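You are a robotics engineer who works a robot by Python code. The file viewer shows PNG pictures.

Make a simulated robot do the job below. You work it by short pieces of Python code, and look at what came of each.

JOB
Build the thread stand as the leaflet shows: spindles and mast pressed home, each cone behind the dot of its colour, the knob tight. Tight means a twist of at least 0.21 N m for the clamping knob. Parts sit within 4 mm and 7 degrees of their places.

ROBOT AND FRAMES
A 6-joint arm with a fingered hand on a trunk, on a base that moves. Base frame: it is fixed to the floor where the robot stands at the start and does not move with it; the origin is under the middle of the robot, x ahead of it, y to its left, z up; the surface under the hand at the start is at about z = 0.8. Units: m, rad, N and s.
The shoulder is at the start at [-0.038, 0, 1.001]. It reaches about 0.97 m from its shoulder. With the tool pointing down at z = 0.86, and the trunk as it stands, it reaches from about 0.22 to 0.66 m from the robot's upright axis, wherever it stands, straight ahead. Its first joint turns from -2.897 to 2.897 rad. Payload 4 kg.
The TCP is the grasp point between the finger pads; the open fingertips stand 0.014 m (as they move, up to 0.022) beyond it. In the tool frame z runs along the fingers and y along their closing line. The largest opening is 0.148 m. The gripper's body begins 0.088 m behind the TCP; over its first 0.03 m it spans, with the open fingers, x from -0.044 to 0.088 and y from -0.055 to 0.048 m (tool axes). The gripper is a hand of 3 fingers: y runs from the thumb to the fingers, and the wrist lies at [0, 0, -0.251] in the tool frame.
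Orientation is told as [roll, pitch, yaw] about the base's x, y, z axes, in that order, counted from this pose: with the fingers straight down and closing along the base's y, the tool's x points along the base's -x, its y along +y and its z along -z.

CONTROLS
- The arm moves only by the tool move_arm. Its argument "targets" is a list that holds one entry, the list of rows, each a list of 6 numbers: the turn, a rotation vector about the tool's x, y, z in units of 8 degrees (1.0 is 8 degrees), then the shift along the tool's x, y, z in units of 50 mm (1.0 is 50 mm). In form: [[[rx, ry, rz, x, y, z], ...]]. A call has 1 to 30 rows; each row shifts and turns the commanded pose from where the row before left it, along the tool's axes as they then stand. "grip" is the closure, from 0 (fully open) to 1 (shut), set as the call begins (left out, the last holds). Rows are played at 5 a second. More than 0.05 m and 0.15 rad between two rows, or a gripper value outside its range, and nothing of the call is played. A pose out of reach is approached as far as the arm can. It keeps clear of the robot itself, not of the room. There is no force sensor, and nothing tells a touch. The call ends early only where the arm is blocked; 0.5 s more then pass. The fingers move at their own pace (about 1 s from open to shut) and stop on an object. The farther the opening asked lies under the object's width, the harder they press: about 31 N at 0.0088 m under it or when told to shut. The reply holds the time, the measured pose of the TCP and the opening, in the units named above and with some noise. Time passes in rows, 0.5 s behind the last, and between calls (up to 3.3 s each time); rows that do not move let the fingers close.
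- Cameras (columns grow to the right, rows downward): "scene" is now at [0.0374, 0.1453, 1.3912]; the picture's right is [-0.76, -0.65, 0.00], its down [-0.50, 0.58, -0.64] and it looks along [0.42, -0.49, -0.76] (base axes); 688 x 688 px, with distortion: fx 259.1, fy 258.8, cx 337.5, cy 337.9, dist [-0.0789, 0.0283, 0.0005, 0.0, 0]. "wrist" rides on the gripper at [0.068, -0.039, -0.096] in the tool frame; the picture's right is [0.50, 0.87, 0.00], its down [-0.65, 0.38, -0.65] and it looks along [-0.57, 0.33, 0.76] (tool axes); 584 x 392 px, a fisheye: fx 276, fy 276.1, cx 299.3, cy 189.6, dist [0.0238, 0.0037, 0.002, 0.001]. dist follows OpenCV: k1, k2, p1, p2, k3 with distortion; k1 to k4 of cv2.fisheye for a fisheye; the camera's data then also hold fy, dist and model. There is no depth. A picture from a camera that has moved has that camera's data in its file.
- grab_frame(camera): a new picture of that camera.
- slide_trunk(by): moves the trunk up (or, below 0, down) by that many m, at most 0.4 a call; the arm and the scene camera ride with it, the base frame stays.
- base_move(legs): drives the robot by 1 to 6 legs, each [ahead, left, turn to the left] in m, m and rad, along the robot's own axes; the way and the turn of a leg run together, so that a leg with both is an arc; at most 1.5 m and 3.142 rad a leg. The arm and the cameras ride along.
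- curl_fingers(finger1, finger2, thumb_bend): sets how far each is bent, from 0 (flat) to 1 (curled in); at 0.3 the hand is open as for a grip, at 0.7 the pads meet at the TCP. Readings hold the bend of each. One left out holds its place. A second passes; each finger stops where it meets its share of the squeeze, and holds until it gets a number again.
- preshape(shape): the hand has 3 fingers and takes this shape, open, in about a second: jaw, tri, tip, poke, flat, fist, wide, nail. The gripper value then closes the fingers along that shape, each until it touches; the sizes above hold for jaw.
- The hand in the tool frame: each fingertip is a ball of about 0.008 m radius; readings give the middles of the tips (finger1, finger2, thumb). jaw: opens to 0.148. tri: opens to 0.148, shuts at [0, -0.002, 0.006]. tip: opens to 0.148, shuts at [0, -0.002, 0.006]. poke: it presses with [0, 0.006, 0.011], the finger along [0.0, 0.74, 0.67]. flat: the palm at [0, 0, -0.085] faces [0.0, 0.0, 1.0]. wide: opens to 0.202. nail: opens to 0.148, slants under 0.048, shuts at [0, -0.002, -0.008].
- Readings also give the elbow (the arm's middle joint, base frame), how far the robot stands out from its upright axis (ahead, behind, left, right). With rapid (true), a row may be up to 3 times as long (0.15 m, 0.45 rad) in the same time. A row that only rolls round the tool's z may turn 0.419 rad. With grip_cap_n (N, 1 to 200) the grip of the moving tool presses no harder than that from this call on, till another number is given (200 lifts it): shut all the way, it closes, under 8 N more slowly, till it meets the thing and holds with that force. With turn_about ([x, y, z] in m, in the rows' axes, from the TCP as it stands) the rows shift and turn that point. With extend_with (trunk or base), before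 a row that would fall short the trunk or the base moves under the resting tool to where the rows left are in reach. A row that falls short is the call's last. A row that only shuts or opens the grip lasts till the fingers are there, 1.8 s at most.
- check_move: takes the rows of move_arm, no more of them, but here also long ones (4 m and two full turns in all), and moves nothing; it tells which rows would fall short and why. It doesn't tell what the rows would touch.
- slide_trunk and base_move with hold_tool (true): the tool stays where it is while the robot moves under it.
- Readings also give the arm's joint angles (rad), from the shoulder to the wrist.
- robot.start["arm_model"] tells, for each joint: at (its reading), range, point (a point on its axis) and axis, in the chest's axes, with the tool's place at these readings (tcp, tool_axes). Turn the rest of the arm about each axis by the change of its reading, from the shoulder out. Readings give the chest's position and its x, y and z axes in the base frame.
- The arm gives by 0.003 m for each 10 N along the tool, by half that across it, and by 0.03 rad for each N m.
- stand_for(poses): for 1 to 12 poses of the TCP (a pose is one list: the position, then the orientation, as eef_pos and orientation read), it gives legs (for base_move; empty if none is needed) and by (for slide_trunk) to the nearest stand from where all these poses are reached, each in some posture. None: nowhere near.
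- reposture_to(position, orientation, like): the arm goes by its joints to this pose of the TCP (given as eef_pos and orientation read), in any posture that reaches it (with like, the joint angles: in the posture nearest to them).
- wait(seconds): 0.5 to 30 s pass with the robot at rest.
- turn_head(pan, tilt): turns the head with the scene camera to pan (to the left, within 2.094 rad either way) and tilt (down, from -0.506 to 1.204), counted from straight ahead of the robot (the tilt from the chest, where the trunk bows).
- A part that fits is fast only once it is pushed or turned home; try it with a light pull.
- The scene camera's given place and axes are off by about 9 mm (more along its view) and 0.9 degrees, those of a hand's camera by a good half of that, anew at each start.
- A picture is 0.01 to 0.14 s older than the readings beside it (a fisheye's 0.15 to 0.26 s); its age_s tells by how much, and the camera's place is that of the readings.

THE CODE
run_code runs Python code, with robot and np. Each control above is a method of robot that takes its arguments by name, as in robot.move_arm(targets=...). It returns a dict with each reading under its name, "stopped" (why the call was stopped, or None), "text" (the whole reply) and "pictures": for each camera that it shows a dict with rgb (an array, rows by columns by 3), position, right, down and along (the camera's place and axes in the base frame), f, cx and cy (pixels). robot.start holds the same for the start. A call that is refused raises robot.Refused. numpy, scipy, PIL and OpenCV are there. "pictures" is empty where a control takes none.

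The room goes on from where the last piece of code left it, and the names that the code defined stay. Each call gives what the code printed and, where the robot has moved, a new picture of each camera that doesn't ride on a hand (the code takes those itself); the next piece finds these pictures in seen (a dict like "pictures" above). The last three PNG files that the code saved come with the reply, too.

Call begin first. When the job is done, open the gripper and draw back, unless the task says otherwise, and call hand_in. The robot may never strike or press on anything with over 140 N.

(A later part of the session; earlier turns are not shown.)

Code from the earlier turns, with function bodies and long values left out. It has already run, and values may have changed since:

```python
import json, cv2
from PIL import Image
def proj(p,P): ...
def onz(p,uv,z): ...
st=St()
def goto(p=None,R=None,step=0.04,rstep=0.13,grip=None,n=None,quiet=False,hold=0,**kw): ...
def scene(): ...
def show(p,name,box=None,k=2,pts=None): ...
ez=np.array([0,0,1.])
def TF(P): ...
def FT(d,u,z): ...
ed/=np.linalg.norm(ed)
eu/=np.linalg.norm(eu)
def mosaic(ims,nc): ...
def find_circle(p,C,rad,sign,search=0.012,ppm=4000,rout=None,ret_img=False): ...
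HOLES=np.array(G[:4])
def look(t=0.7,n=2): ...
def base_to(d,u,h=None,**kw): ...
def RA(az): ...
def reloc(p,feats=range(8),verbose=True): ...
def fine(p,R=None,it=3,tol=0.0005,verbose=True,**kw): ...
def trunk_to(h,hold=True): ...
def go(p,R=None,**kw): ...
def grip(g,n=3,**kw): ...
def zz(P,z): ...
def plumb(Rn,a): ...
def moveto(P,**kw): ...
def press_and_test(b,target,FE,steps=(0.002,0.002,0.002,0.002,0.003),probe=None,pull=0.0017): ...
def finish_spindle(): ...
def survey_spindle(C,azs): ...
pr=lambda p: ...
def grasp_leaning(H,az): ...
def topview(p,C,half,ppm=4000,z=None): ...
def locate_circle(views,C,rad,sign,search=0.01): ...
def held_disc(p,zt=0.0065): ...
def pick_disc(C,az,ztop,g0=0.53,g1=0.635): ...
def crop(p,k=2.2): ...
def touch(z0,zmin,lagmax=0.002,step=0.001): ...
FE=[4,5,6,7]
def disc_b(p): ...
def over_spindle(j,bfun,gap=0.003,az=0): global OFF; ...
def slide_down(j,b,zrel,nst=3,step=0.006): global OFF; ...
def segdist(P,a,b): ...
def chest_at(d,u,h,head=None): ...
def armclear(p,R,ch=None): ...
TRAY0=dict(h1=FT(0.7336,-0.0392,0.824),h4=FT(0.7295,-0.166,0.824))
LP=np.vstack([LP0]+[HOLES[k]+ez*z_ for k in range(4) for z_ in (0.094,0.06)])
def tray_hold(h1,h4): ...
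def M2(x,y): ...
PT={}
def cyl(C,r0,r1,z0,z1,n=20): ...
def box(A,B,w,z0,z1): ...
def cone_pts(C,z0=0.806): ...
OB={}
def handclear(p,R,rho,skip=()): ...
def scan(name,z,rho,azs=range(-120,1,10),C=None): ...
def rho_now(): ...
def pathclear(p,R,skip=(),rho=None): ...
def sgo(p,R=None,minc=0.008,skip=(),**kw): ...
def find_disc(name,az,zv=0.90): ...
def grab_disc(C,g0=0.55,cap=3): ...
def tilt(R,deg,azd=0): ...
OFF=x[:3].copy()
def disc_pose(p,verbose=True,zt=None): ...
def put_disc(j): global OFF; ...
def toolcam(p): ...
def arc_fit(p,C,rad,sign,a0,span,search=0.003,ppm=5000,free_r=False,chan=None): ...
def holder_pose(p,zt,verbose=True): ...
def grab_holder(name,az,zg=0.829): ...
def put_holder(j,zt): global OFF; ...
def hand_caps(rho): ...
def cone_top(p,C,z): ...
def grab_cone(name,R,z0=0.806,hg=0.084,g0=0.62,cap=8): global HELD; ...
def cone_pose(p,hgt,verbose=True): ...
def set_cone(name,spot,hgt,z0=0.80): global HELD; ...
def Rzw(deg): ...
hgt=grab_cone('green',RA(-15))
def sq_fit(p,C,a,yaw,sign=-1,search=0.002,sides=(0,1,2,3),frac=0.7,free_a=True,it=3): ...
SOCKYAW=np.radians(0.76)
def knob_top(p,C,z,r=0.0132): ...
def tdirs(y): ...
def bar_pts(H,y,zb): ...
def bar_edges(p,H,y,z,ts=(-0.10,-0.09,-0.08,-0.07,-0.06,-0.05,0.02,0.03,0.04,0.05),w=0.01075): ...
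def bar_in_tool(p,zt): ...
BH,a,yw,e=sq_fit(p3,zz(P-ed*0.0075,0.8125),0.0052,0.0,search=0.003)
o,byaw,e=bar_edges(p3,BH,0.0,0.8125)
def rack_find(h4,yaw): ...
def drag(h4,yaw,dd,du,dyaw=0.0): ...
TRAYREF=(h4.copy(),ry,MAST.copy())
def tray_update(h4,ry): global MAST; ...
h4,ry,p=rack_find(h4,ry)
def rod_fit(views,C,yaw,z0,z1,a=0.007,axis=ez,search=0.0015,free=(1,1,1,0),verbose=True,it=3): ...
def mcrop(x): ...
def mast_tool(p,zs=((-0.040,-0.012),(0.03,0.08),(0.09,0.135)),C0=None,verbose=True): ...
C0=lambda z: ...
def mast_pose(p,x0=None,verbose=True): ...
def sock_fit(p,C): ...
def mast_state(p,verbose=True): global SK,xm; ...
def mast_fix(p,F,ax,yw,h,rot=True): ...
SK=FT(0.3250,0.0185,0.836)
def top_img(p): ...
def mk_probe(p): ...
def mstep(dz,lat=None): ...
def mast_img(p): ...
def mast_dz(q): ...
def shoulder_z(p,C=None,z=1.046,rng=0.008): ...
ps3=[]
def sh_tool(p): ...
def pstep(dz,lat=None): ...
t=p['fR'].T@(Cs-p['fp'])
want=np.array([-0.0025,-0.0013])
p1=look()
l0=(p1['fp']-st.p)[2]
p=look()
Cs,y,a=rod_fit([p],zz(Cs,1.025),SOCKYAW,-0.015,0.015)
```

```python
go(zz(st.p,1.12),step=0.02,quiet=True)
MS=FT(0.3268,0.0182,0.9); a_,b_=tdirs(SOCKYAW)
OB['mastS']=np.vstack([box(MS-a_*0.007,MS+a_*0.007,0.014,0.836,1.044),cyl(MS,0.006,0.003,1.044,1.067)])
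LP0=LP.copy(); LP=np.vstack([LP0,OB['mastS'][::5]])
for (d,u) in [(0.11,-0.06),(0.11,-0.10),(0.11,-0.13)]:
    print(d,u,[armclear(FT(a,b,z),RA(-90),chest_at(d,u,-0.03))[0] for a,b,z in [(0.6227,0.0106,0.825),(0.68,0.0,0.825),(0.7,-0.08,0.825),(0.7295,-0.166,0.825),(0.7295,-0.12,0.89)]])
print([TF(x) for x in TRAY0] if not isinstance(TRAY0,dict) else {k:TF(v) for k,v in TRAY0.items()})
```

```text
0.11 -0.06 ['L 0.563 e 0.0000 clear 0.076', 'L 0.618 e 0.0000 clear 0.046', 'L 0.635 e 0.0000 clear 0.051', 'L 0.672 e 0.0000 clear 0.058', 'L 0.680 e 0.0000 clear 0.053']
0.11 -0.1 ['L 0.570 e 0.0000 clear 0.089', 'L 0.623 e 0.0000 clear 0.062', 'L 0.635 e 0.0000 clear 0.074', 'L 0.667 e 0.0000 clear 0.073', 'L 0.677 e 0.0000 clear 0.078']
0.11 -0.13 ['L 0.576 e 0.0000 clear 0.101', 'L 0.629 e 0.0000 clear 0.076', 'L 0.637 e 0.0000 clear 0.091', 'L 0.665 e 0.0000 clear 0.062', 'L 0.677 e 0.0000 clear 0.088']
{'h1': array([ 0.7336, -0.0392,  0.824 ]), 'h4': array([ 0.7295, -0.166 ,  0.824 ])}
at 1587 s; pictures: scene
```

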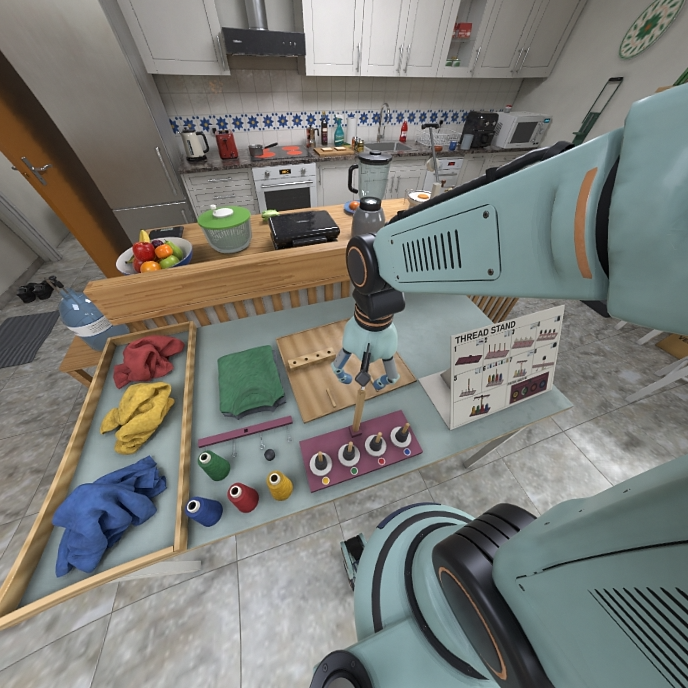

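```python
sgo(FT(0.46,-0.02,1.12),RA(-30))
print(armclear(st.p,st.R,chest_at(0.0,-0.015,-0.03)))
trunk_to(-0.03)
print(armclear(st.p,st.R),TF(st.p))
base_to(0.108,-0.115)
print(armclear(st.p,st.R),armclear(FT(0.6227,0.06,0.89),RA(-30)),armclear(FT(0.60,-0.03,1.0),RA(-30)))
grip(0.45,n=2)
sgo(FT(0.60,-0.05,1.0),RA(-30))
h4,ry,p=rack_find(h4,ry); tray_update(h4,ry)
h4,ry=drag(h4,ry,0.058,-0.005,np.radians(-2.0))
tray_update(h4,ry); grip(0.45,n=2)
h4,ry,p=rack_find(h4,ry); tray_update(h4,ry)
```

```text
('L 0.638 e 0.0000 clear 0.100', array([ 0.01,  0.11,  0.  ,  1.2 ,  0.  ,  1.63, -0.53]))
trunk -0.03 None
('L 0.638 e 0.0000 clear 0.102', array([ 0.  ,  0.11,  0.  ,  1.19,  0.  ,  1.63, -0.54])) [ 0.4624 -0.0186  1.1208]
base (array([ 0.1049, -0.1132]), -0.394) stop None t 1593.2 tcp [ 0.5691 -0.1162  1.1182]
('L 0.638 e 0.0000 clear 0.146', array([ 0.  ,  0.11,  0.  ,  1.2 ,  0.  ,  1.62, -0.54])) ('L 0.603 e 0.0000 clear 0.098', array([-0.33,  0.42,  0.  ,  1.39, -0.08,  1.14, -0.16])) ('L 0.604 e 0.0000 clear 0.142', array([-0.18,  0.22,  0.  ,  1.38, -0.04,  1.34, -0.33]))
grip 0.45 open 0.0809 tips [ 42.4  24.2   6.3 -42.1  25.5   6.3   0.2 -48.4   5.4] stop None
rack h4 [0.6234 0.0105 0.826 ] h1 [0.6127 0.1358 0.826 ] yaw 4.85 n 4 pitch 0.0419
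mast [ 0.7345 -0.1853  0.85  ] corners [array([0.401 , 0.1534]), array([ 0.4352, -0.2474]), array([0.763 , 0.1836])]
grip 0.655 open 0.0507 tips [ 29.3  17.2   6.3 -29.5  17.3   6.5   0.2 -32.4   6.3] stop None
grip 1.0 open 0.0378 tips [ 22.6  14.1   5.6 -21.   11.4   4.5  -0.1 -27.    6. ] stop None
lag [-0.0011  0.0001 -0.0006] [[0.023, 0.0135, 0.0057], [-0.0195, 0.0113, 0.0042], [-0.0005, -0.0283, 0.0062]]
grip 0.655 open 0.05 tips [ 28.7  17.    6.2 -29.1  16.1   5.4   1.  -34.1   5.8] stop None
mast [ 0.7856 -0.194   0.85  ] corners [array([0.4641, 0.1561]), array([ 0.4843, -0.2457]), array([0.8269, 0.1737])]
grip 0.45 open 0.0807 tips [ 42.2  24.7   5.7 -42.2  23.    6.   -0.4 -49.3   7. ] stop None
rack h4 [0.6797 0.0076 0.826 ] h1 [0.6755 0.1331 0.826 ] yaw 1.93 n 4 pitch 0.0419
mast [ 0.7806 -0.1936  0.85  ] corners [array([0.4649, 0.1616]), array([ 0.4786, -0.2404]), array([0.8279, 0.1733])]
at 1616 s; pictures: scene, g.png
```

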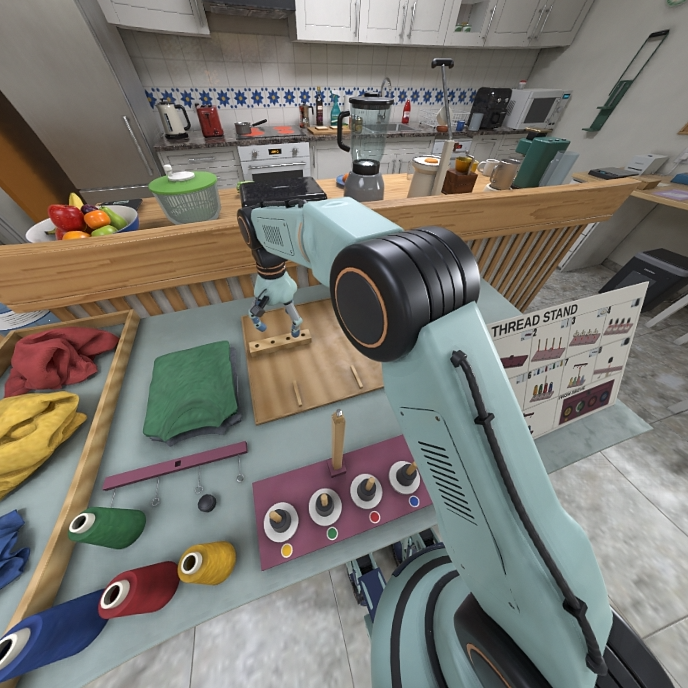

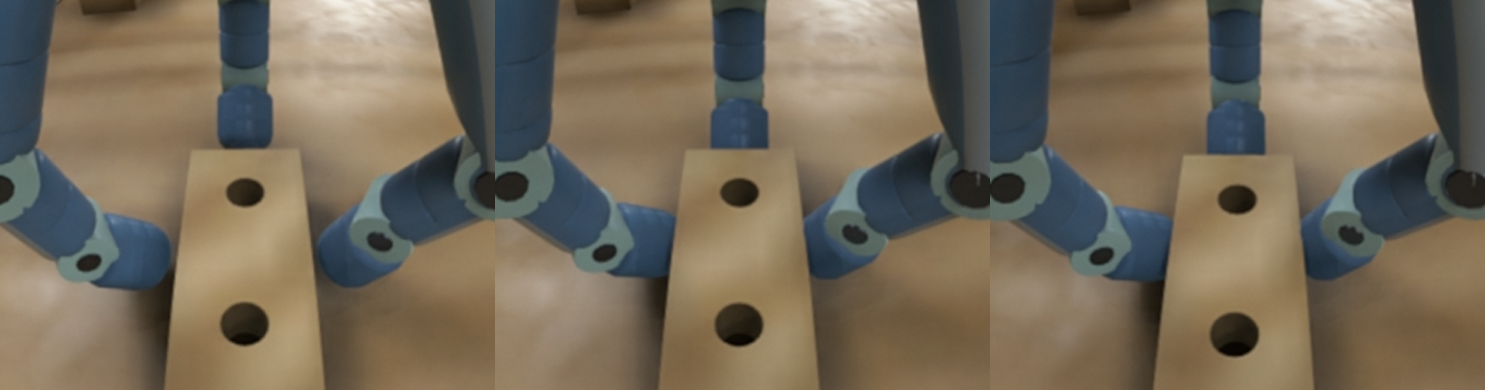

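```python
H4T=zz(TRAY0['h4'],0.826); v=TF(TRAY0['h1']-TRAY0['h4']); RYT=np.arctan2(-v[0],v[1]); print(np.degrees(RYT))
for k in (3,2,1):
    e=TF(H4T-h4); dy=(RYT-ry)/k
    print(armclear(zz(h4+ed*e[0]/k+eu*e[1]/k,0.825),RA(-90))[0])
    h4,ry=drag(h4,ry,e[0]/k,e[1]/k,dy); tray_update(h4,ry); grip(0.45,n=2)
    h4,ry,p=rack_find(h4,ry); tray_update(h4,ry)
    print('left to go',TF(H4T-h4),np.degrees(RYT-ry))
    if abs(np.degrees(ry))>7: break
```

```text
-1.8519785431606175
L 0.636 e 0.0000 clear 0.075
grip 0.655 open 0.0497 tips [ 29.   16.6   6.1 -29.1  16.5   6.3   0.2 -33.    6.1] stop None
grip 1.0 open 0.0386 tips [ 22.7  14.    6.1 -22.   11.8   6.3   0.3 -27.7   5.7] stop None
lag [ 0.0004  0.0006 -0.0006] [[0.023, 0.0135, 0.006], [-0.0193, 0.0104, 0.0057], [-0.0001, -0.0279, 0.0051]]
grip 0.655 open 0.0519 tips [ 28.8  16.3   6.3 -29.1  16.7   6.2   0.  -32.9   5.8] stop None
mast [ 0.7928 -0.2537  0.85  ] corners [array([0.4849, 0.1084]), array([ 0.4898, -0.2938]), array([0.8481, 0.1122])]
grip 0.45 open 0.0804 tips [ 41.6  23.6   5.6 -42.3  24.1   6.3   0.6 -48.3   5.6] stop None
rack h4 [ 0.6945 -0.0473  0.826 ] h1 [0.6955 0.0774 0.826 ] yaw -0.42 n 4 pitch 0.0416
mast [ 0.7871 -0.2525  0.85  ] corners [array([0.4863, 0.1154]), array([ 0.4834, -0.2868]), array([0.8494, 0.1123])]
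left to go [ 0.035  -0.1187 -0.    ] -1.4293324721155096
L 0.649 e 0.0000 clear 0.084
grip 0.655 open 0.0491 tips [ 28.1  15.9   6.5 -28.3  16.9   6.4   0.2 -33.2   6.1] stop None
grip 1.0 open 0.0369 tips [ 23.9  14.    5.7 -21.6  13.1   5.5   0.  -26.5   6.6] stop None
lag [-0.0001  0.0012 -0.0008] [[0.0253, 0.0127, 0.0059], [-0.0188, 0.0116, 0.0048], [0.0, -0.0265, 0.0066]]
grip 0.655 open 0.0518 tips [ 29.2  17.    5.8 -29.   15.7   5.3  -0.5 -33.6   6.1] stop None
mast [ 0.8021 -0.313   0.85  ] corners [array([0.5058, 0.0587]), array([ 0.498 , -0.3435]), array([0.8689, 0.0509])]
grip 0.45 open 0.0806 tips [ 40.7  24.3   6.1 -41.7  23.9   4.6   0.3 -48.9   6.8] stop None
rack h4 [ 0.7119 -0.1008  0.826 ] h1 [0.7161 0.0243 0.826 ] yaw -1.91 n 4 pitch 0.0417
mast [ 0.7992 -0.3083  0.85  ] corners [array([0.5079, 0.0672]), array([ 0.4947, -0.3348]), array([0.8709, 0.0546])]
left to go [ 0.0176 -0.0652 -0.    ] 0.054251643804132034
L 0.668 e 0.0000 clear 0.066
grip 0.655 open 0.052 tips [ 29.1  15.3   5.5 -29.1  16.6   5.3   0.  -34.4   6. ] stop None
grip 1.0 open 0.0383 tips [ 23.   13.6   5.9 -22.1  13.2   5.4   0.2 -27.    6.2] stop None
lag [ 0.0007 -0.0001  0.0009] [[0.023, 0.0136, 0.0059], [-0.019, 0.0107, 0.0048], [0.0002, -0.027, 0.0062]]
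grip 0.655 open 0.0509 tips [ 29.6  15.9   6.2 -29.5  16.1   5.6  -0.1 -34.    6.9] stop None
mast [ 0.817  -0.3734  0.85  ] corners [array([0.5253, 0.0019]), array([ 0.5125, -0.4002]), array([ 0.8883, -0.0104])]
grip 0.45 open 0.0809 tips [ 42.8  24.    6.2 -41.8  23.8   5.9   0.2 -49.1   5.9] stop None
rack h4 [ 0.7289 -0.163   0.826 ] h1 [ 0.7377 -0.038   0.826 ] yaw -4.01 n 4 pitch 0.0418
mast [ 0.8085 -0.3736  0.85  ] corners [array([0.5312, 0.0124]), array([ 0.5032, -0.3889]), array([ 0.8935, -0.0135])]
left to go [ 0.0006 -0.003  -0.    ] 2.159495235840702
at 1673 s; pictures: scene, g.png
```

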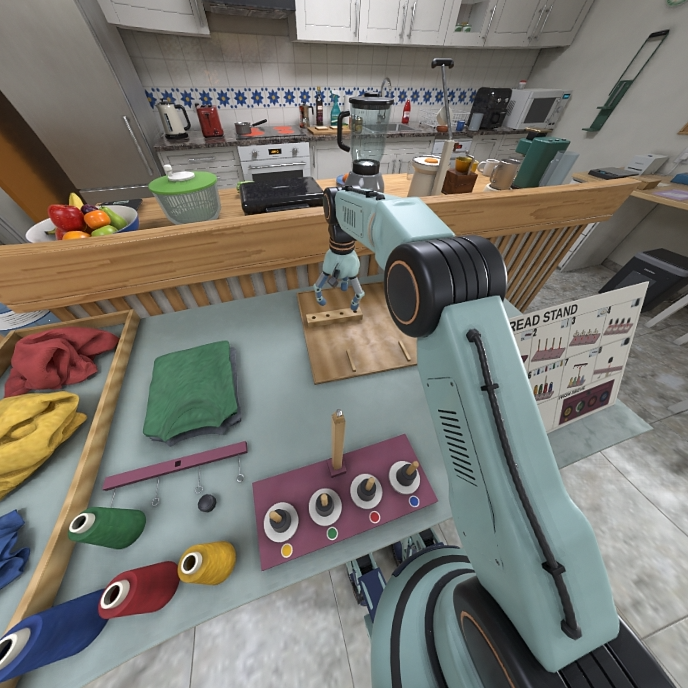

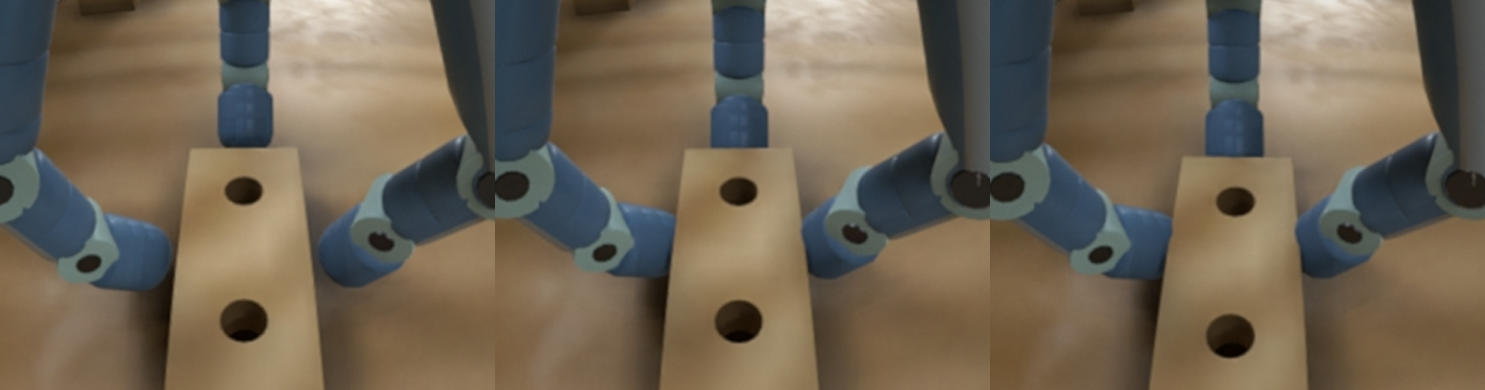

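```python
sgo(FT(0.62,-0.10,1.0),RA(-30))
s0=robot.start['pictures']['scene']
Rz=Rzw(np.degrees(ry-TRAYREF[1])); f=lambda P:(P-zz(TRAYREF[0],0))@Rz.T+zz(h4,0)
cs=[f(FT(d,u,0.808)) for d,u in [(0.463,0.106),(0.477,-0.296),(0.826,0.118),(0.84,-0.284)]]+[h4,h4+tdirs(ry)[1]*0.126]
uv=proj(s0,np.array(cs)); print(uv)
x0,y0=np.maximum(uv.min(0)-50,0).astype(int); x1,y1=np.minimum(uv.max(0)+50,688).astype(int)
show(s0,'s.png',box=(x0,y0,x1,y1),k=4,pts=uv)
```

```text
[[297.022  322.0961]
 [407.315  290.3395]
 [271.0299 261.2372]
 [361.8586 241.0217]
 [321.9929 268.8937]
 [289.0778 276.949 ]]
at 1674 s; pictures: scene, s.png
```

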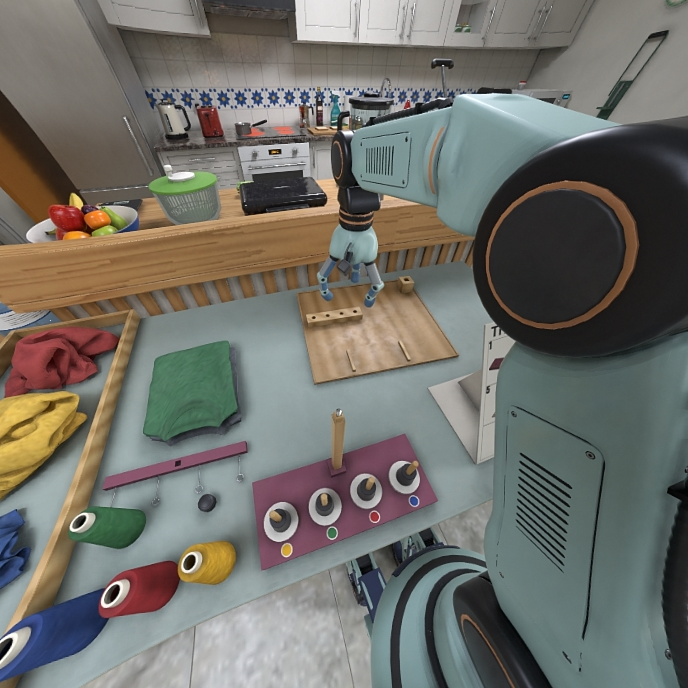

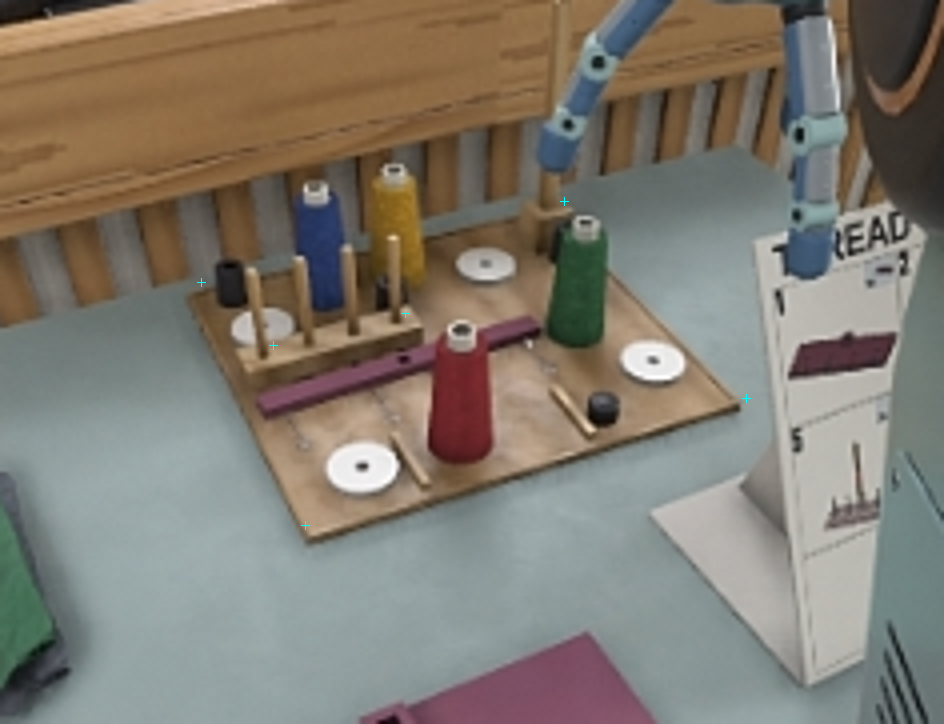

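```python
OBs=dict(OB)
for j in range(4): OB['c%d'%j]=cone_pts(HOLES[j],0.824)
OB.pop('spindles')
for j in range(4):
    for skip in ([ 'c%d'%k for k in range(4)],['c%d'%j]):
        print(j,len(skip),[(az,min(handclear(zz(HOLES[j],z),RA(az),0.032,skip+['yellow','red','green','blue']) for z in (0.915,0.95,1.0))) for az in range(-60,61,15)])
OB=OBs; print(list(OB))
```

```text
0 4 [(-60, (0.0519, 'mastS')), (-45, (0.0575, 'mastS')), (-30, (0.0686, 'mastS')), (-15, (0.0794, 'mastS')), (0, (0.0794, 'mastS')), (15, (0.0741, 'mastS')), (30, (0.0616, 'mastS')), (45, (0.0534, 'mastS')), (60, (0.0519, 'mastS'))]
0 1 [(-60, (0.0139, 'c1')), (-45, (0.0254, 'c1')), (-30, (0.0364, 'c1')), (-15, (0.0266, 'c1')), (0, (0.0153, 'c1')), (15, (0.0057, 'c1')), (30, (0.0018, 'c1')), (45, (0.0052, 'c1')), (60, (0.0139, 'c1'))]
1 4 [(-60, (0.0111, 'mastS')), (-45, (-0.0013, 'mastS')), (-30, (-0.009, 'mastS')), (-15, (0.0045, 'mastS')), (0, (0.0132, 'mastS')), (15, (0.0183, 'mastS')), (30, (0.0183, 'mastS')), (45, (0.0183, 'mastS')), (60, (0.0111, 'mastS'))]
1 1 [(-60, (0.0111, 'mastS')), (-45, (-0.0013, 'mastS')), (-30, (-0.009, 'mastS')), (-15, (0.0045, 'mastS')), (0, (0.0132, 'mastS')), (15, (0.0057, 'c2')), (30, (0.0018, 'c2')), (45, (0.0053, 'c2')), (60, (0.0111, 'mastS'))]
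2 4 [(-60, (0.0098, 'mastS')), (-45, (0.018, 'mastS')), (-30, (0.0181, 'mastS')), (-15, (0.0181, 'mastS')), (0, (0.0136, 'mastS')), (15, (0.0057, 'mastS')), (30, (-0.0083, 'mastS')), (45, (-0.0023, 'mastS')), (60, (0.0098, 'mastS'))]
2 1 [(-60, (0.0098, 'mastS')), (-45, (0.0057, 'c1')), (-30, (0.0018, 'c1')), (-15, (0.0053, 'c1')), (0, (0.0136, 'mastS')), (15, (0.0057, 'c3')), (30, (-0.0083, 'mastS')), (45, (-0.0023, 'mastS')), (60, (0.0098, 'mastS'))]
3 4 [(-60, (0.0518, 'mastS')), (-45, (0.0526, 'mastS')), (-30, (0.0603, 'mastS')), (-15, (0.0725, 'mastS')), (0, (0.079, 'mastS')), (15, (0.079, 'mastS')), (30, (0.0695, 'mastS')), (45, (0.0581, 'mastS')), (60, (0.0518, 'mastS'))]
3 1 [(-60, (0.0152, 'c2')), (-45, (0.0057, 'c2')), (-30, (0.0018, 'c2')), (-15, (0.0052, 'c2')), (0, (0.0139, 'c2')), (15, (0.0254, 'c2')), (30, (0.0364, 'c2')), (45, (0.0266, 'c2')), (60, (0.0152, 'c2'))]
['rack', 'block', 'leaflet', 'rim', 'spindles', 'blue', 'yellow', 'red', 'green', 'strip', 'plate', 'knob', 'bar', 'mastS']
at 1674 s; pictures: none, as the robot has not moved
```

```python
sgo(FT(0.56,-0.11,1.12),RA(-15))
base_to(-0.02,-0.06)
print(armclear(st.p,st.R))
sgo(FT(0.40,-0.06,1.15),RA(0))
base_to(-0.02,0.11)
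sgo(FT(0.36,0.25,1.12),RA(0))
sgo(zz(PT['green'],1.0),RA(0))
hgt=grab_cone('green',RA(0),z0=0.80); print(hgt)
```

```text
base (array([-0.0167, -0.0607]), -0.405) stop None t 1677.1 tcp [ 0.4374 -0.0572  1.1224]
('L 0.633 e 0.0000 clear 0.097', array([-0.01,  0.09,  0.  ,  1.23, -0.  ,  1.62, -0.76]))
base (array([-0.016 ,  0.1051]), -0.392) stop None t 1681.0 tcp [0.3951 0.1129 1.1504]
grip 0.62 open 0.0557 tips [ 30.8  17.4   4.7 -30.9  18.    6.5   0.4 -35.9   5.3] stop None
  neck [0.3381 0.3925 0.912 ] 7.65 0.73 rim [0.3368 0.3917 0.912 ] 10.84
  neck [0.3421 0.393  0.912 ] 7.64 0.58 rim [0.3414 0.3932 0.912 ] 11.74
grip 1.0 open 0.0001 tips [ 5.7  3.   6.1 -6.9  3.6  5.6 -0.5 -6.9  6. ] stop None
  neck [0.3331 0.3928 0.9233] 7.95 0.66 rim [0.3333 0.3932 0.9233] 11.11
0.0001 [[0.0057, 0.003, 0.0061], [-0.0069, 0.0036, 0.0056], [-0.0005, -0.0069, 0.006]]
Traceback (most recent call last):
  File "code171", line 8, in <module>
    hgt=grab_cone('green',RA(0),z0=0.80); print(hgt)
  File "code99", line 22, in grab_cone
    assert 0.03<st.r['opening']<0.045
           ^^^^^^^^^^^^^^^^^^^^^^^^^^
AssertionError
at 1694 s; pictures: scene, g.png
```

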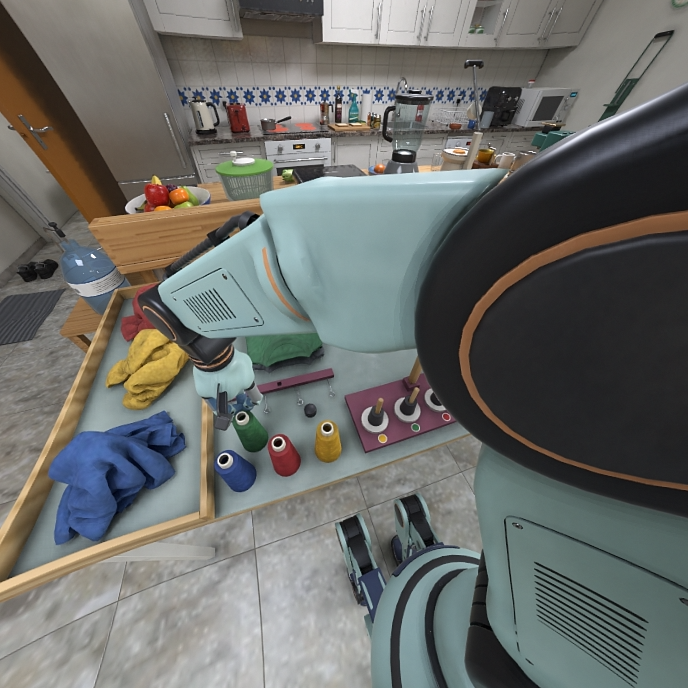

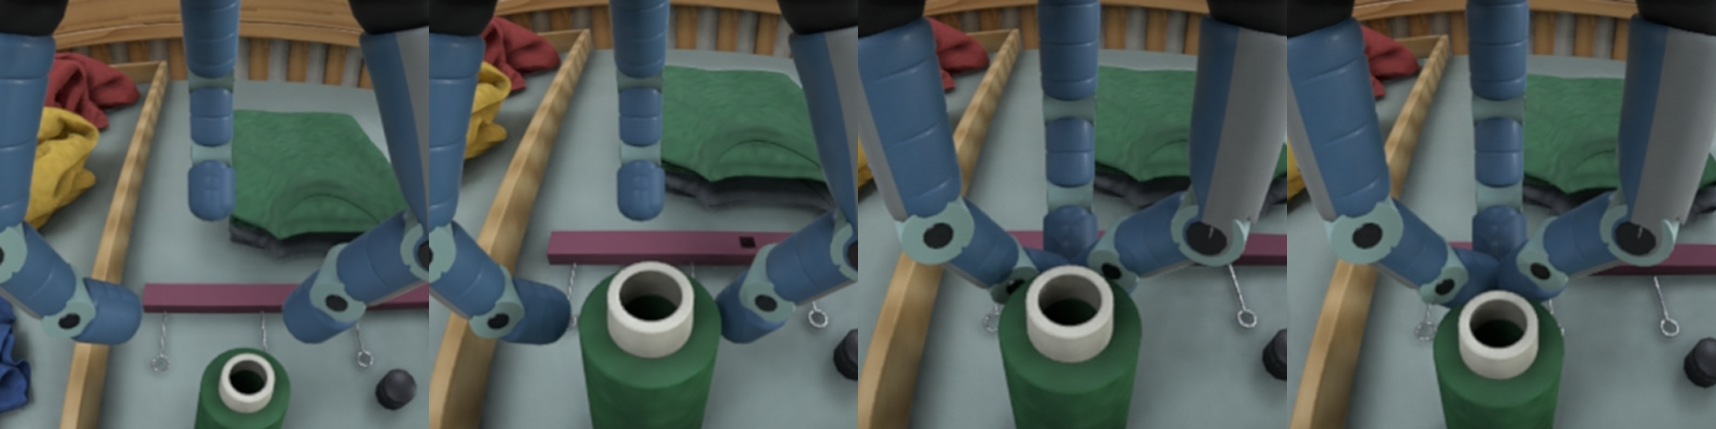

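```python
HELD=[]
go(st.p+ez*0.06+ed*0.004,step=0.015,quiet=True); grip(0.4,n=3,grip_cap_n=200)
go(FT(0.29,0.33,1.0),quiet=True); p=look()
for nm in ('green','red','yellow','blue'):
    o=find_circle(p,zz(PT[nm],0.912),0.0078,-1,search=0.045 if nm=='green' else 0.02); print(nm,TF(PT[nm]),'->',TF(o['P']),o['rms'],o['r'])
print('knob',TF(PT['knob']),TF(knob_top(p,PT['knob'],0.817)[0]))
print('bar',TF(BH),TF(sq_fit(p,BH,0.0052,byaw,search=0.003)[0]))
Image.fromarray(p['rgb'][::-1,::-1]).save('w.png')
Image.fromarray(topview(p,FT(0.33,0.33,0.80),0.15,ppm=2500)).save('m.png')
```

```text
grip 0.4 open 0.0879 tips [ 45.7  25.9   5.8 -46.2  25.8   5.7   0.5 -52.1   6. ] stop None
green [0.3357 0.4004 0.912 ] -> [0.3054 0.3929 0.912 ] 0.000486356251617947 0.007291437155188606
red [0.2427 0.3354 0.912 ] -> [0.2409 0.3359 0.912 ] 5.674741370578206e-05 0.007488463218978742
yellow [0.245 0.249 0.912] -> [0.2431 0.2485 0.912 ] 3.717964231677738e-05 0.007501245865637241
blue [0.2368 0.424  0.912 ] -> [0.2368 0.4257 0.912 ] 6.121812080803969e-05 0.007457720927811032
knob [0.3359 0.2647 0.817 ] [0.3343 0.2649 0.817 ]
bar [0.4223 0.3204 0.8125] [0.4207 0.3213 0.8125]
at 1699 s; pictures: scene, w.png, m.png
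```

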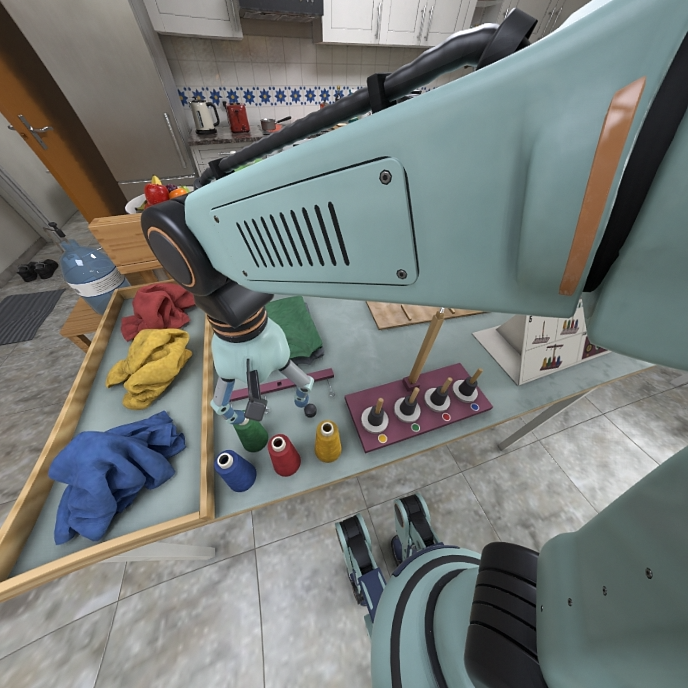

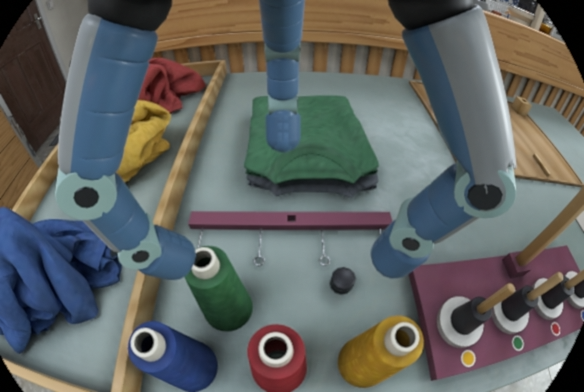

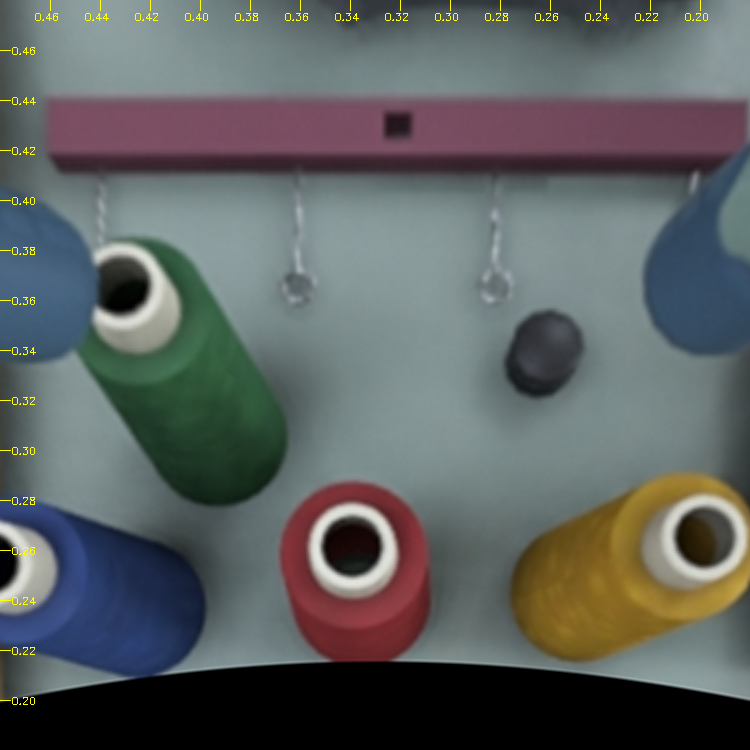

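```python
sc=scene(); x,y,h=st.r['robot x, y, heading']
def cam_at(d,u,hd):
    q=dict(sc); Rz=Rzw(np.degrees(hd-h)); q['position']=Rz@(np.array(sc['position'])-np.array([x,y,0]))+FT(d,u,0)
    for k in ('right','down','along'): q[k]=Rz@np.array(sc[k])
    return q
for nm,(d,u,hd),g,r in [('green parked',(0.1052,-0.0326,-0.397),(146,505),(189,573)),('knob parked',(0.0421,0.0601,-0.397),(210,442),(253,488)),('bar carried',(0.0602,0.1353,-0.401),(253,442),(302,490)),('bar parked',(0.0602,0.1353,-0.401),(253,443),(302,490)),('tray',(0.1049,-0.1132,-0.394),(80,523),(115,597)),('now',(-0.016,0.1051,-0.392),(241,418),(279,441))]:
    q=cam_at(d,u,hd); G_=TF(onz(q,g,0.912)); R_=TF(onz(q,r,0.912)); print(nm,G_[:2],R_[:2],(G_-R_)[:2])
```

```text
green parked [[0.3113 0.4181 0.912 ]] [[0.2109 0.3495 0.912 ]] [[0.1004 0.0686 0.    ]]
knob parked [[0.3207 0.4154 0.912 ]] [[0.2266 0.3499 0.912 ]] [[0.0942 0.0654 0.    ]]
bar carried [[0.319  0.4165 0.912 ]] [[0.2211 0.3514 0.912 ]] [[0.0979 0.0651 0.    ]]
bar parked [[0.3172 0.4167 0.912 ]] [[0.2211 0.3514 0.912 ]] [[0.0961 0.0652 0.    ]]
tray [[0.3136 0.4266 0.912 ]] [[0.2147 0.3553 0.912 ]] [[ 0.0989  0.0713 -0.    ]]
now [[0.2912 0.4059 0.912 ]] [[0.2294 0.3448 0.912 ]] [[0.0618 0.0611 0.    ]]
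at 1699 s; pictures: none, as the robot has not moved
```

```python
def cone_top(p,C,z,search=0.007,strict=False):
    o=find_circle(p,zz(C,z),0.0078,-1,search=search)
    rim,rr,e=arc_fit(p,o['P'],0.0108,1,0,np.pi,search=0.0015,free_r=True)
    print('  neck',TF(o['P']),round(o['r']*1000,2),round(o['rms']*1000,2),'rim',TF(rim),round(rr*1000,2))
    if strict: assert o['rms']<0.00025 and abs(rr-0.0106)<0.0007,'cone not where expected'
    return o['P']
def grab_cone(name,R,z0=0.806,hg=0.084,g0=0.62,cap=8):
    global HELD
    C=PT[name]; zt=z0+0.112; grip(g0,n=2)
    Pv=zz(C,zt+0.022)-R[:,2]*0.006
    sgo(Pv-R[:,2]*0.012,R,minc=0.004); p=look(); C=cone_top(p,C,zt,strict=True)
    P=zz(C,z0+hg)-R[:,2]*0.006
    c=pathclear(P,R,skip=(name,)); assert c[0]>0.003,c
    moveto(P,step=0.012); fine(P,it=1,verbose=False)
    p0=look(); C2=cone_top(p0,C,zt,strict=True)
    grip(1.0,n=6,grip_cap_n=cap); p1=look(0.5,1); zg=p1['fp'][2]
    go(st.p+ez*0.012,step=0.004,quiet=True); p2=look(0.5,1); C3=cone_top(p2,C,zt+p2['fp'][2]-zg); print(st.r['opening'],st.r['fingertips'])
    Image.fromarray(mosaic([cv2.resize(x['rgb'][::-1,::-1][0:330,120:450],None,fx=1.3,fy=1.3,interpolation=cv2.INTER_CUBIC) for x in (p,p0,p1,p2)],4)).save('g.png'); OB.pop(name,None)
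    dn=R.T@(-ez); HELD=[(ez*0.006+dn*0.0,ez*0.006+dn*(hg-0.02),0.027),(ez*0.006+dn*(hg-0.012),ez*0.006+dn*(hg-0.0119),0.012)]
    assert 0.03<st.r['opening']<0.045
    return zg-z0
PT['green']=FT(0.3054,0.3929,0.912); OB['green']=cone_pts(PT['green'],0.80)
scan('green',0.89,0.036,azs=range(-60,61,10))
```

```text
green [(-60, 0.0068, 'blue'), (-50, 0.0144, 'blue'), (-40, 0.0136, 'red'), (-30, 0.0079, 'red'), (-20, 0.0054, 'red'), (-10, 0.0066, 'red'), (0, 0.0103, 'red'), (10, 0.0076, 'blue'), (20, 0.0006, 'blue'), (30, -0.0035, 'blue'), (40, -0.0037, 'blue'), (50, -0.0001, 'blue'), (60, 0.0068, 'blue')]
at 1699 s; pictures: none, as the robot has not moved
```

```python
sgo(zz(PT['green'],1.0),RA(1))
hgt=grab_cone('green',RA(1),z0=0.80,g0=0.63); print(hgt)
```

```text
grip 0.63 open 0.0547 tips [ 29.9  17.2   6.1 -29.8  16.9   6.5   0.3 -35.    5.2] stop None
  neck [0.3059 0.3934 0.912 ] 7.54 0.05 rim [0.3057 0.3934 0.912 ] 10.62
  neck [0.3064 0.3934 0.912 ] 7.62 0.06 rim [0.3062 0.3934 0.912 ] 10.73
grip 1.0 open 0.0351 tips [ 21.9  12.8   6.6 -23.5  12.5   6.3   0.5 -24.    6.1] stop None
  neck [0.3078 0.3919 0.9249] 7.57 0.06 rim [0.3075 0.3919 0.9249] 10.57
0.0353 [[0.0221, 0.0134, 0.0051], [-0.0235, 0.0114, 0.0055], [0.0, -0.0247, 0.0063]]
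0.0888979885353981
at 1710 s; pictures: scene, g.png
```

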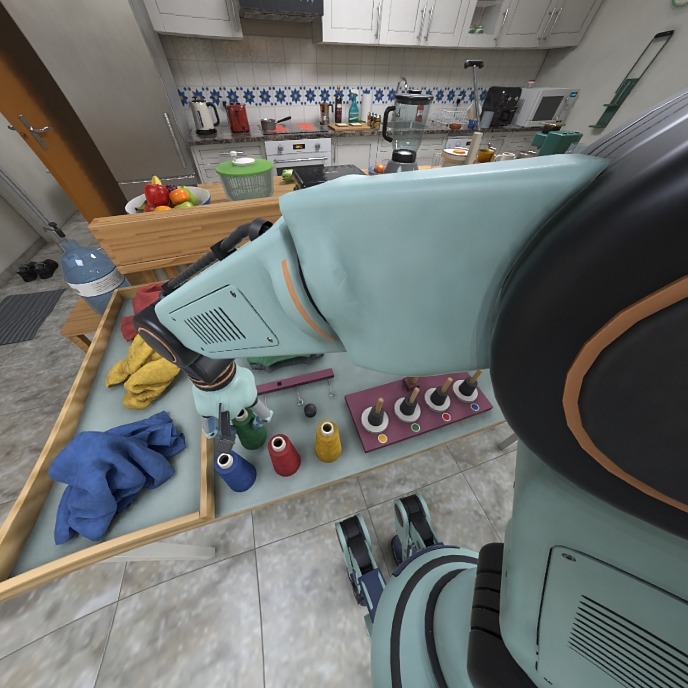

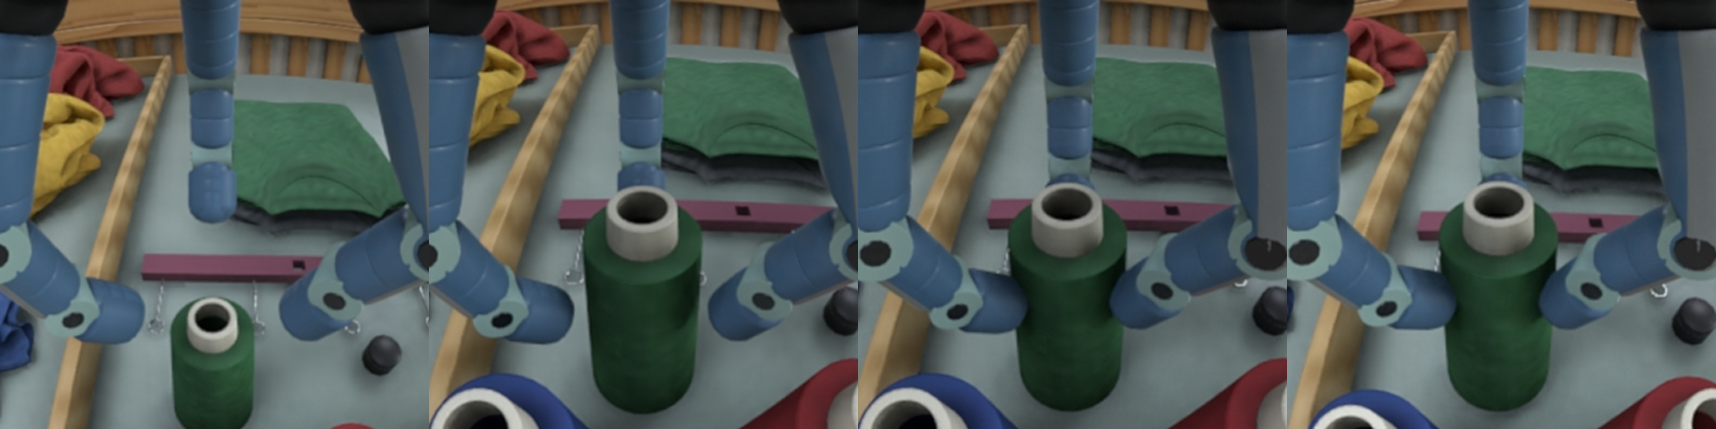

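```python
def cone_state(p,j,hgt):
    global OFF
    x=reloc(p,FE,verbose=False)
    if x is not None: OFF=x[:3].copy()
    T,B,e=cone_pose(p,hgt,verbose=False); H=HOLES[j]+OFF
    print('  top',np.round(TF(T-H)*1000,1),'foot',np.round(TF(B-H)*1000,1),'fit',round(e*1000,2),'OFF',np.round(TF(OFF)*1000,1),x is not None,'lag',np.round(TF(p['fp']-st.p)*1000,1))
    return T,B,e
def cone_over(j,az,hgt):
    sgo(zz(st.p,1.03),step=0.025,minc=0.003)
    H=HOLES[j]+OFF; dd=0.245 if j<2 else 0.222
    sgo(FT(dd,0.19,1.03),RA(az)); sgo(FT(dd,TF(H)[1],1.03),minc=0.008); sgo(zz(H,1.03),minc=0.008,step=0.015)
    moveto(zz(H,0.918+hgt),step=0.012)
    p=look(); T,B,e=cone_state(p,j,hgt); return p,T,B,e
p,T,B,e=cone_over(1,12,hgt)
Image.fromarray(p['rgb'][::-1,::-1]).save('w.png')
```

```text
top [  2.5  -1.2 212.7] foot [  0.   -1.1 100.7] fit 0.2 OFF [-0.2  1.8  0.5] True lag [-0.6  1.4 -0.9]
at 1717 s; pictures: scene, w.png
```

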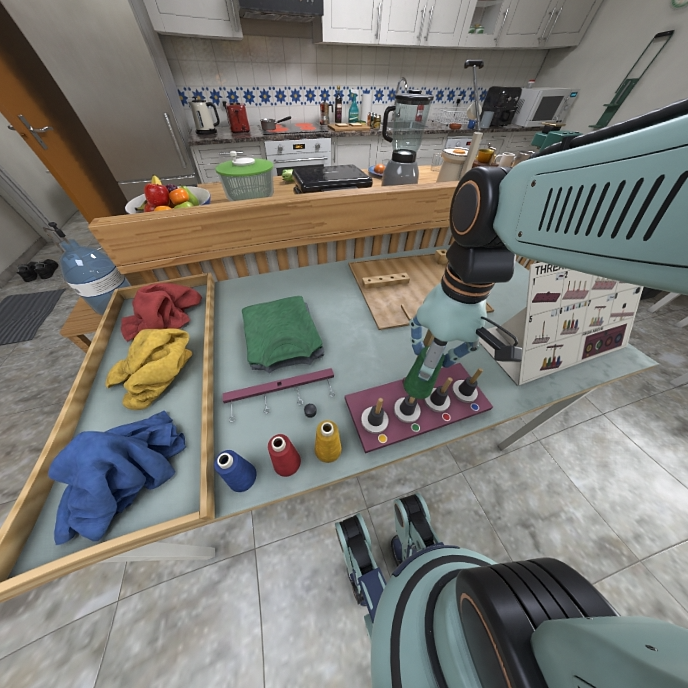

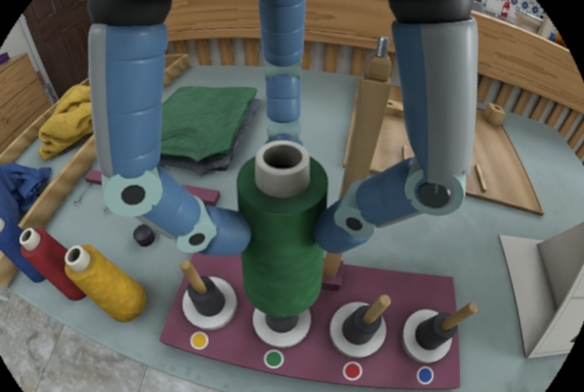

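```python
def cone_down(j,hgt,p,T,B,zs,gain=0.8,step=0.008):
    ps=[]
    for z in zs:
        H=HOLES[j]+OFF; e=(0.75*B+0.25*T)-H; e[2]=B[2]-H[2]-z
        go(st.p-np.r_[gain*e[:2],e[2]],step=step,quiet=True); p=look(0.5,1); T,B,ee=cone_state(p,j,hgt); ps.append(p)
        if (p['fp']-st.p)[2]>0.002: break
    return ps,T,B
ps,T,B=cone_down(1,hgt,p,T,B,[0.085,0.05,0.04,0.03,0.02,0.014,0.011])
def ccrop(x): return cv2.resize(x['rgb'][::-1,::-1][60:392,140:440],None,fx=1.4,fy=1.4,interpolation=cv2.INTER_CUBIC)
Image.fromarray(mosaic([ccrop(x) for x in ps],4)).save('m.png')
```

```text
top [  1.9  -1.  196.8] foot [ 0.6 -0.5 84.8] fit 0.18 OFF [0.3 1.4 1.2] True lag [-0.1  0.4 -0.4]
  top [  0.9  -1.7 163. ] foot [-0.7 -3.1 51. ] fit 0.5 OFF [-0.1  1.9  0.6] True lag [-0.4 -0.5  0. ]
  top [  1.    1.7 152.4] foot [ 0.5  1.6 40.4] fit 0.1 OFF [0.1 2.  0.8] True lag [-0.4  0.9  0.6]
  top [  0.7   0.  141. ] foot [ 0.4 -0.1 29. ] fit 0.09 OFF [1.1 1.7 1.1] True lag [ 0.9  0.1 -0.1]
  top [  0.6   1.  131.6] foot [ 0.2  0.9 19.6] fit 0.08 OFF [0.5 2.  0.8] True lag [ 0.6  1.3 -0.9]
  top [  0.3   0.2 126.2] foot [-1.7 -4.7 14.2] fit 1.1 OFF [0.7 1.5 1.1] True lag [ 0.8  0.8 -0.3]
  top [  1.3   2.2 122.8] foot [ 0.4  2.2 10.8] fit 0.09 OFF [-0.1  0.9  0.7] True lag [-0.2 -0.6 -0.9]
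at 1726 s; pictures: scene, m.png
```

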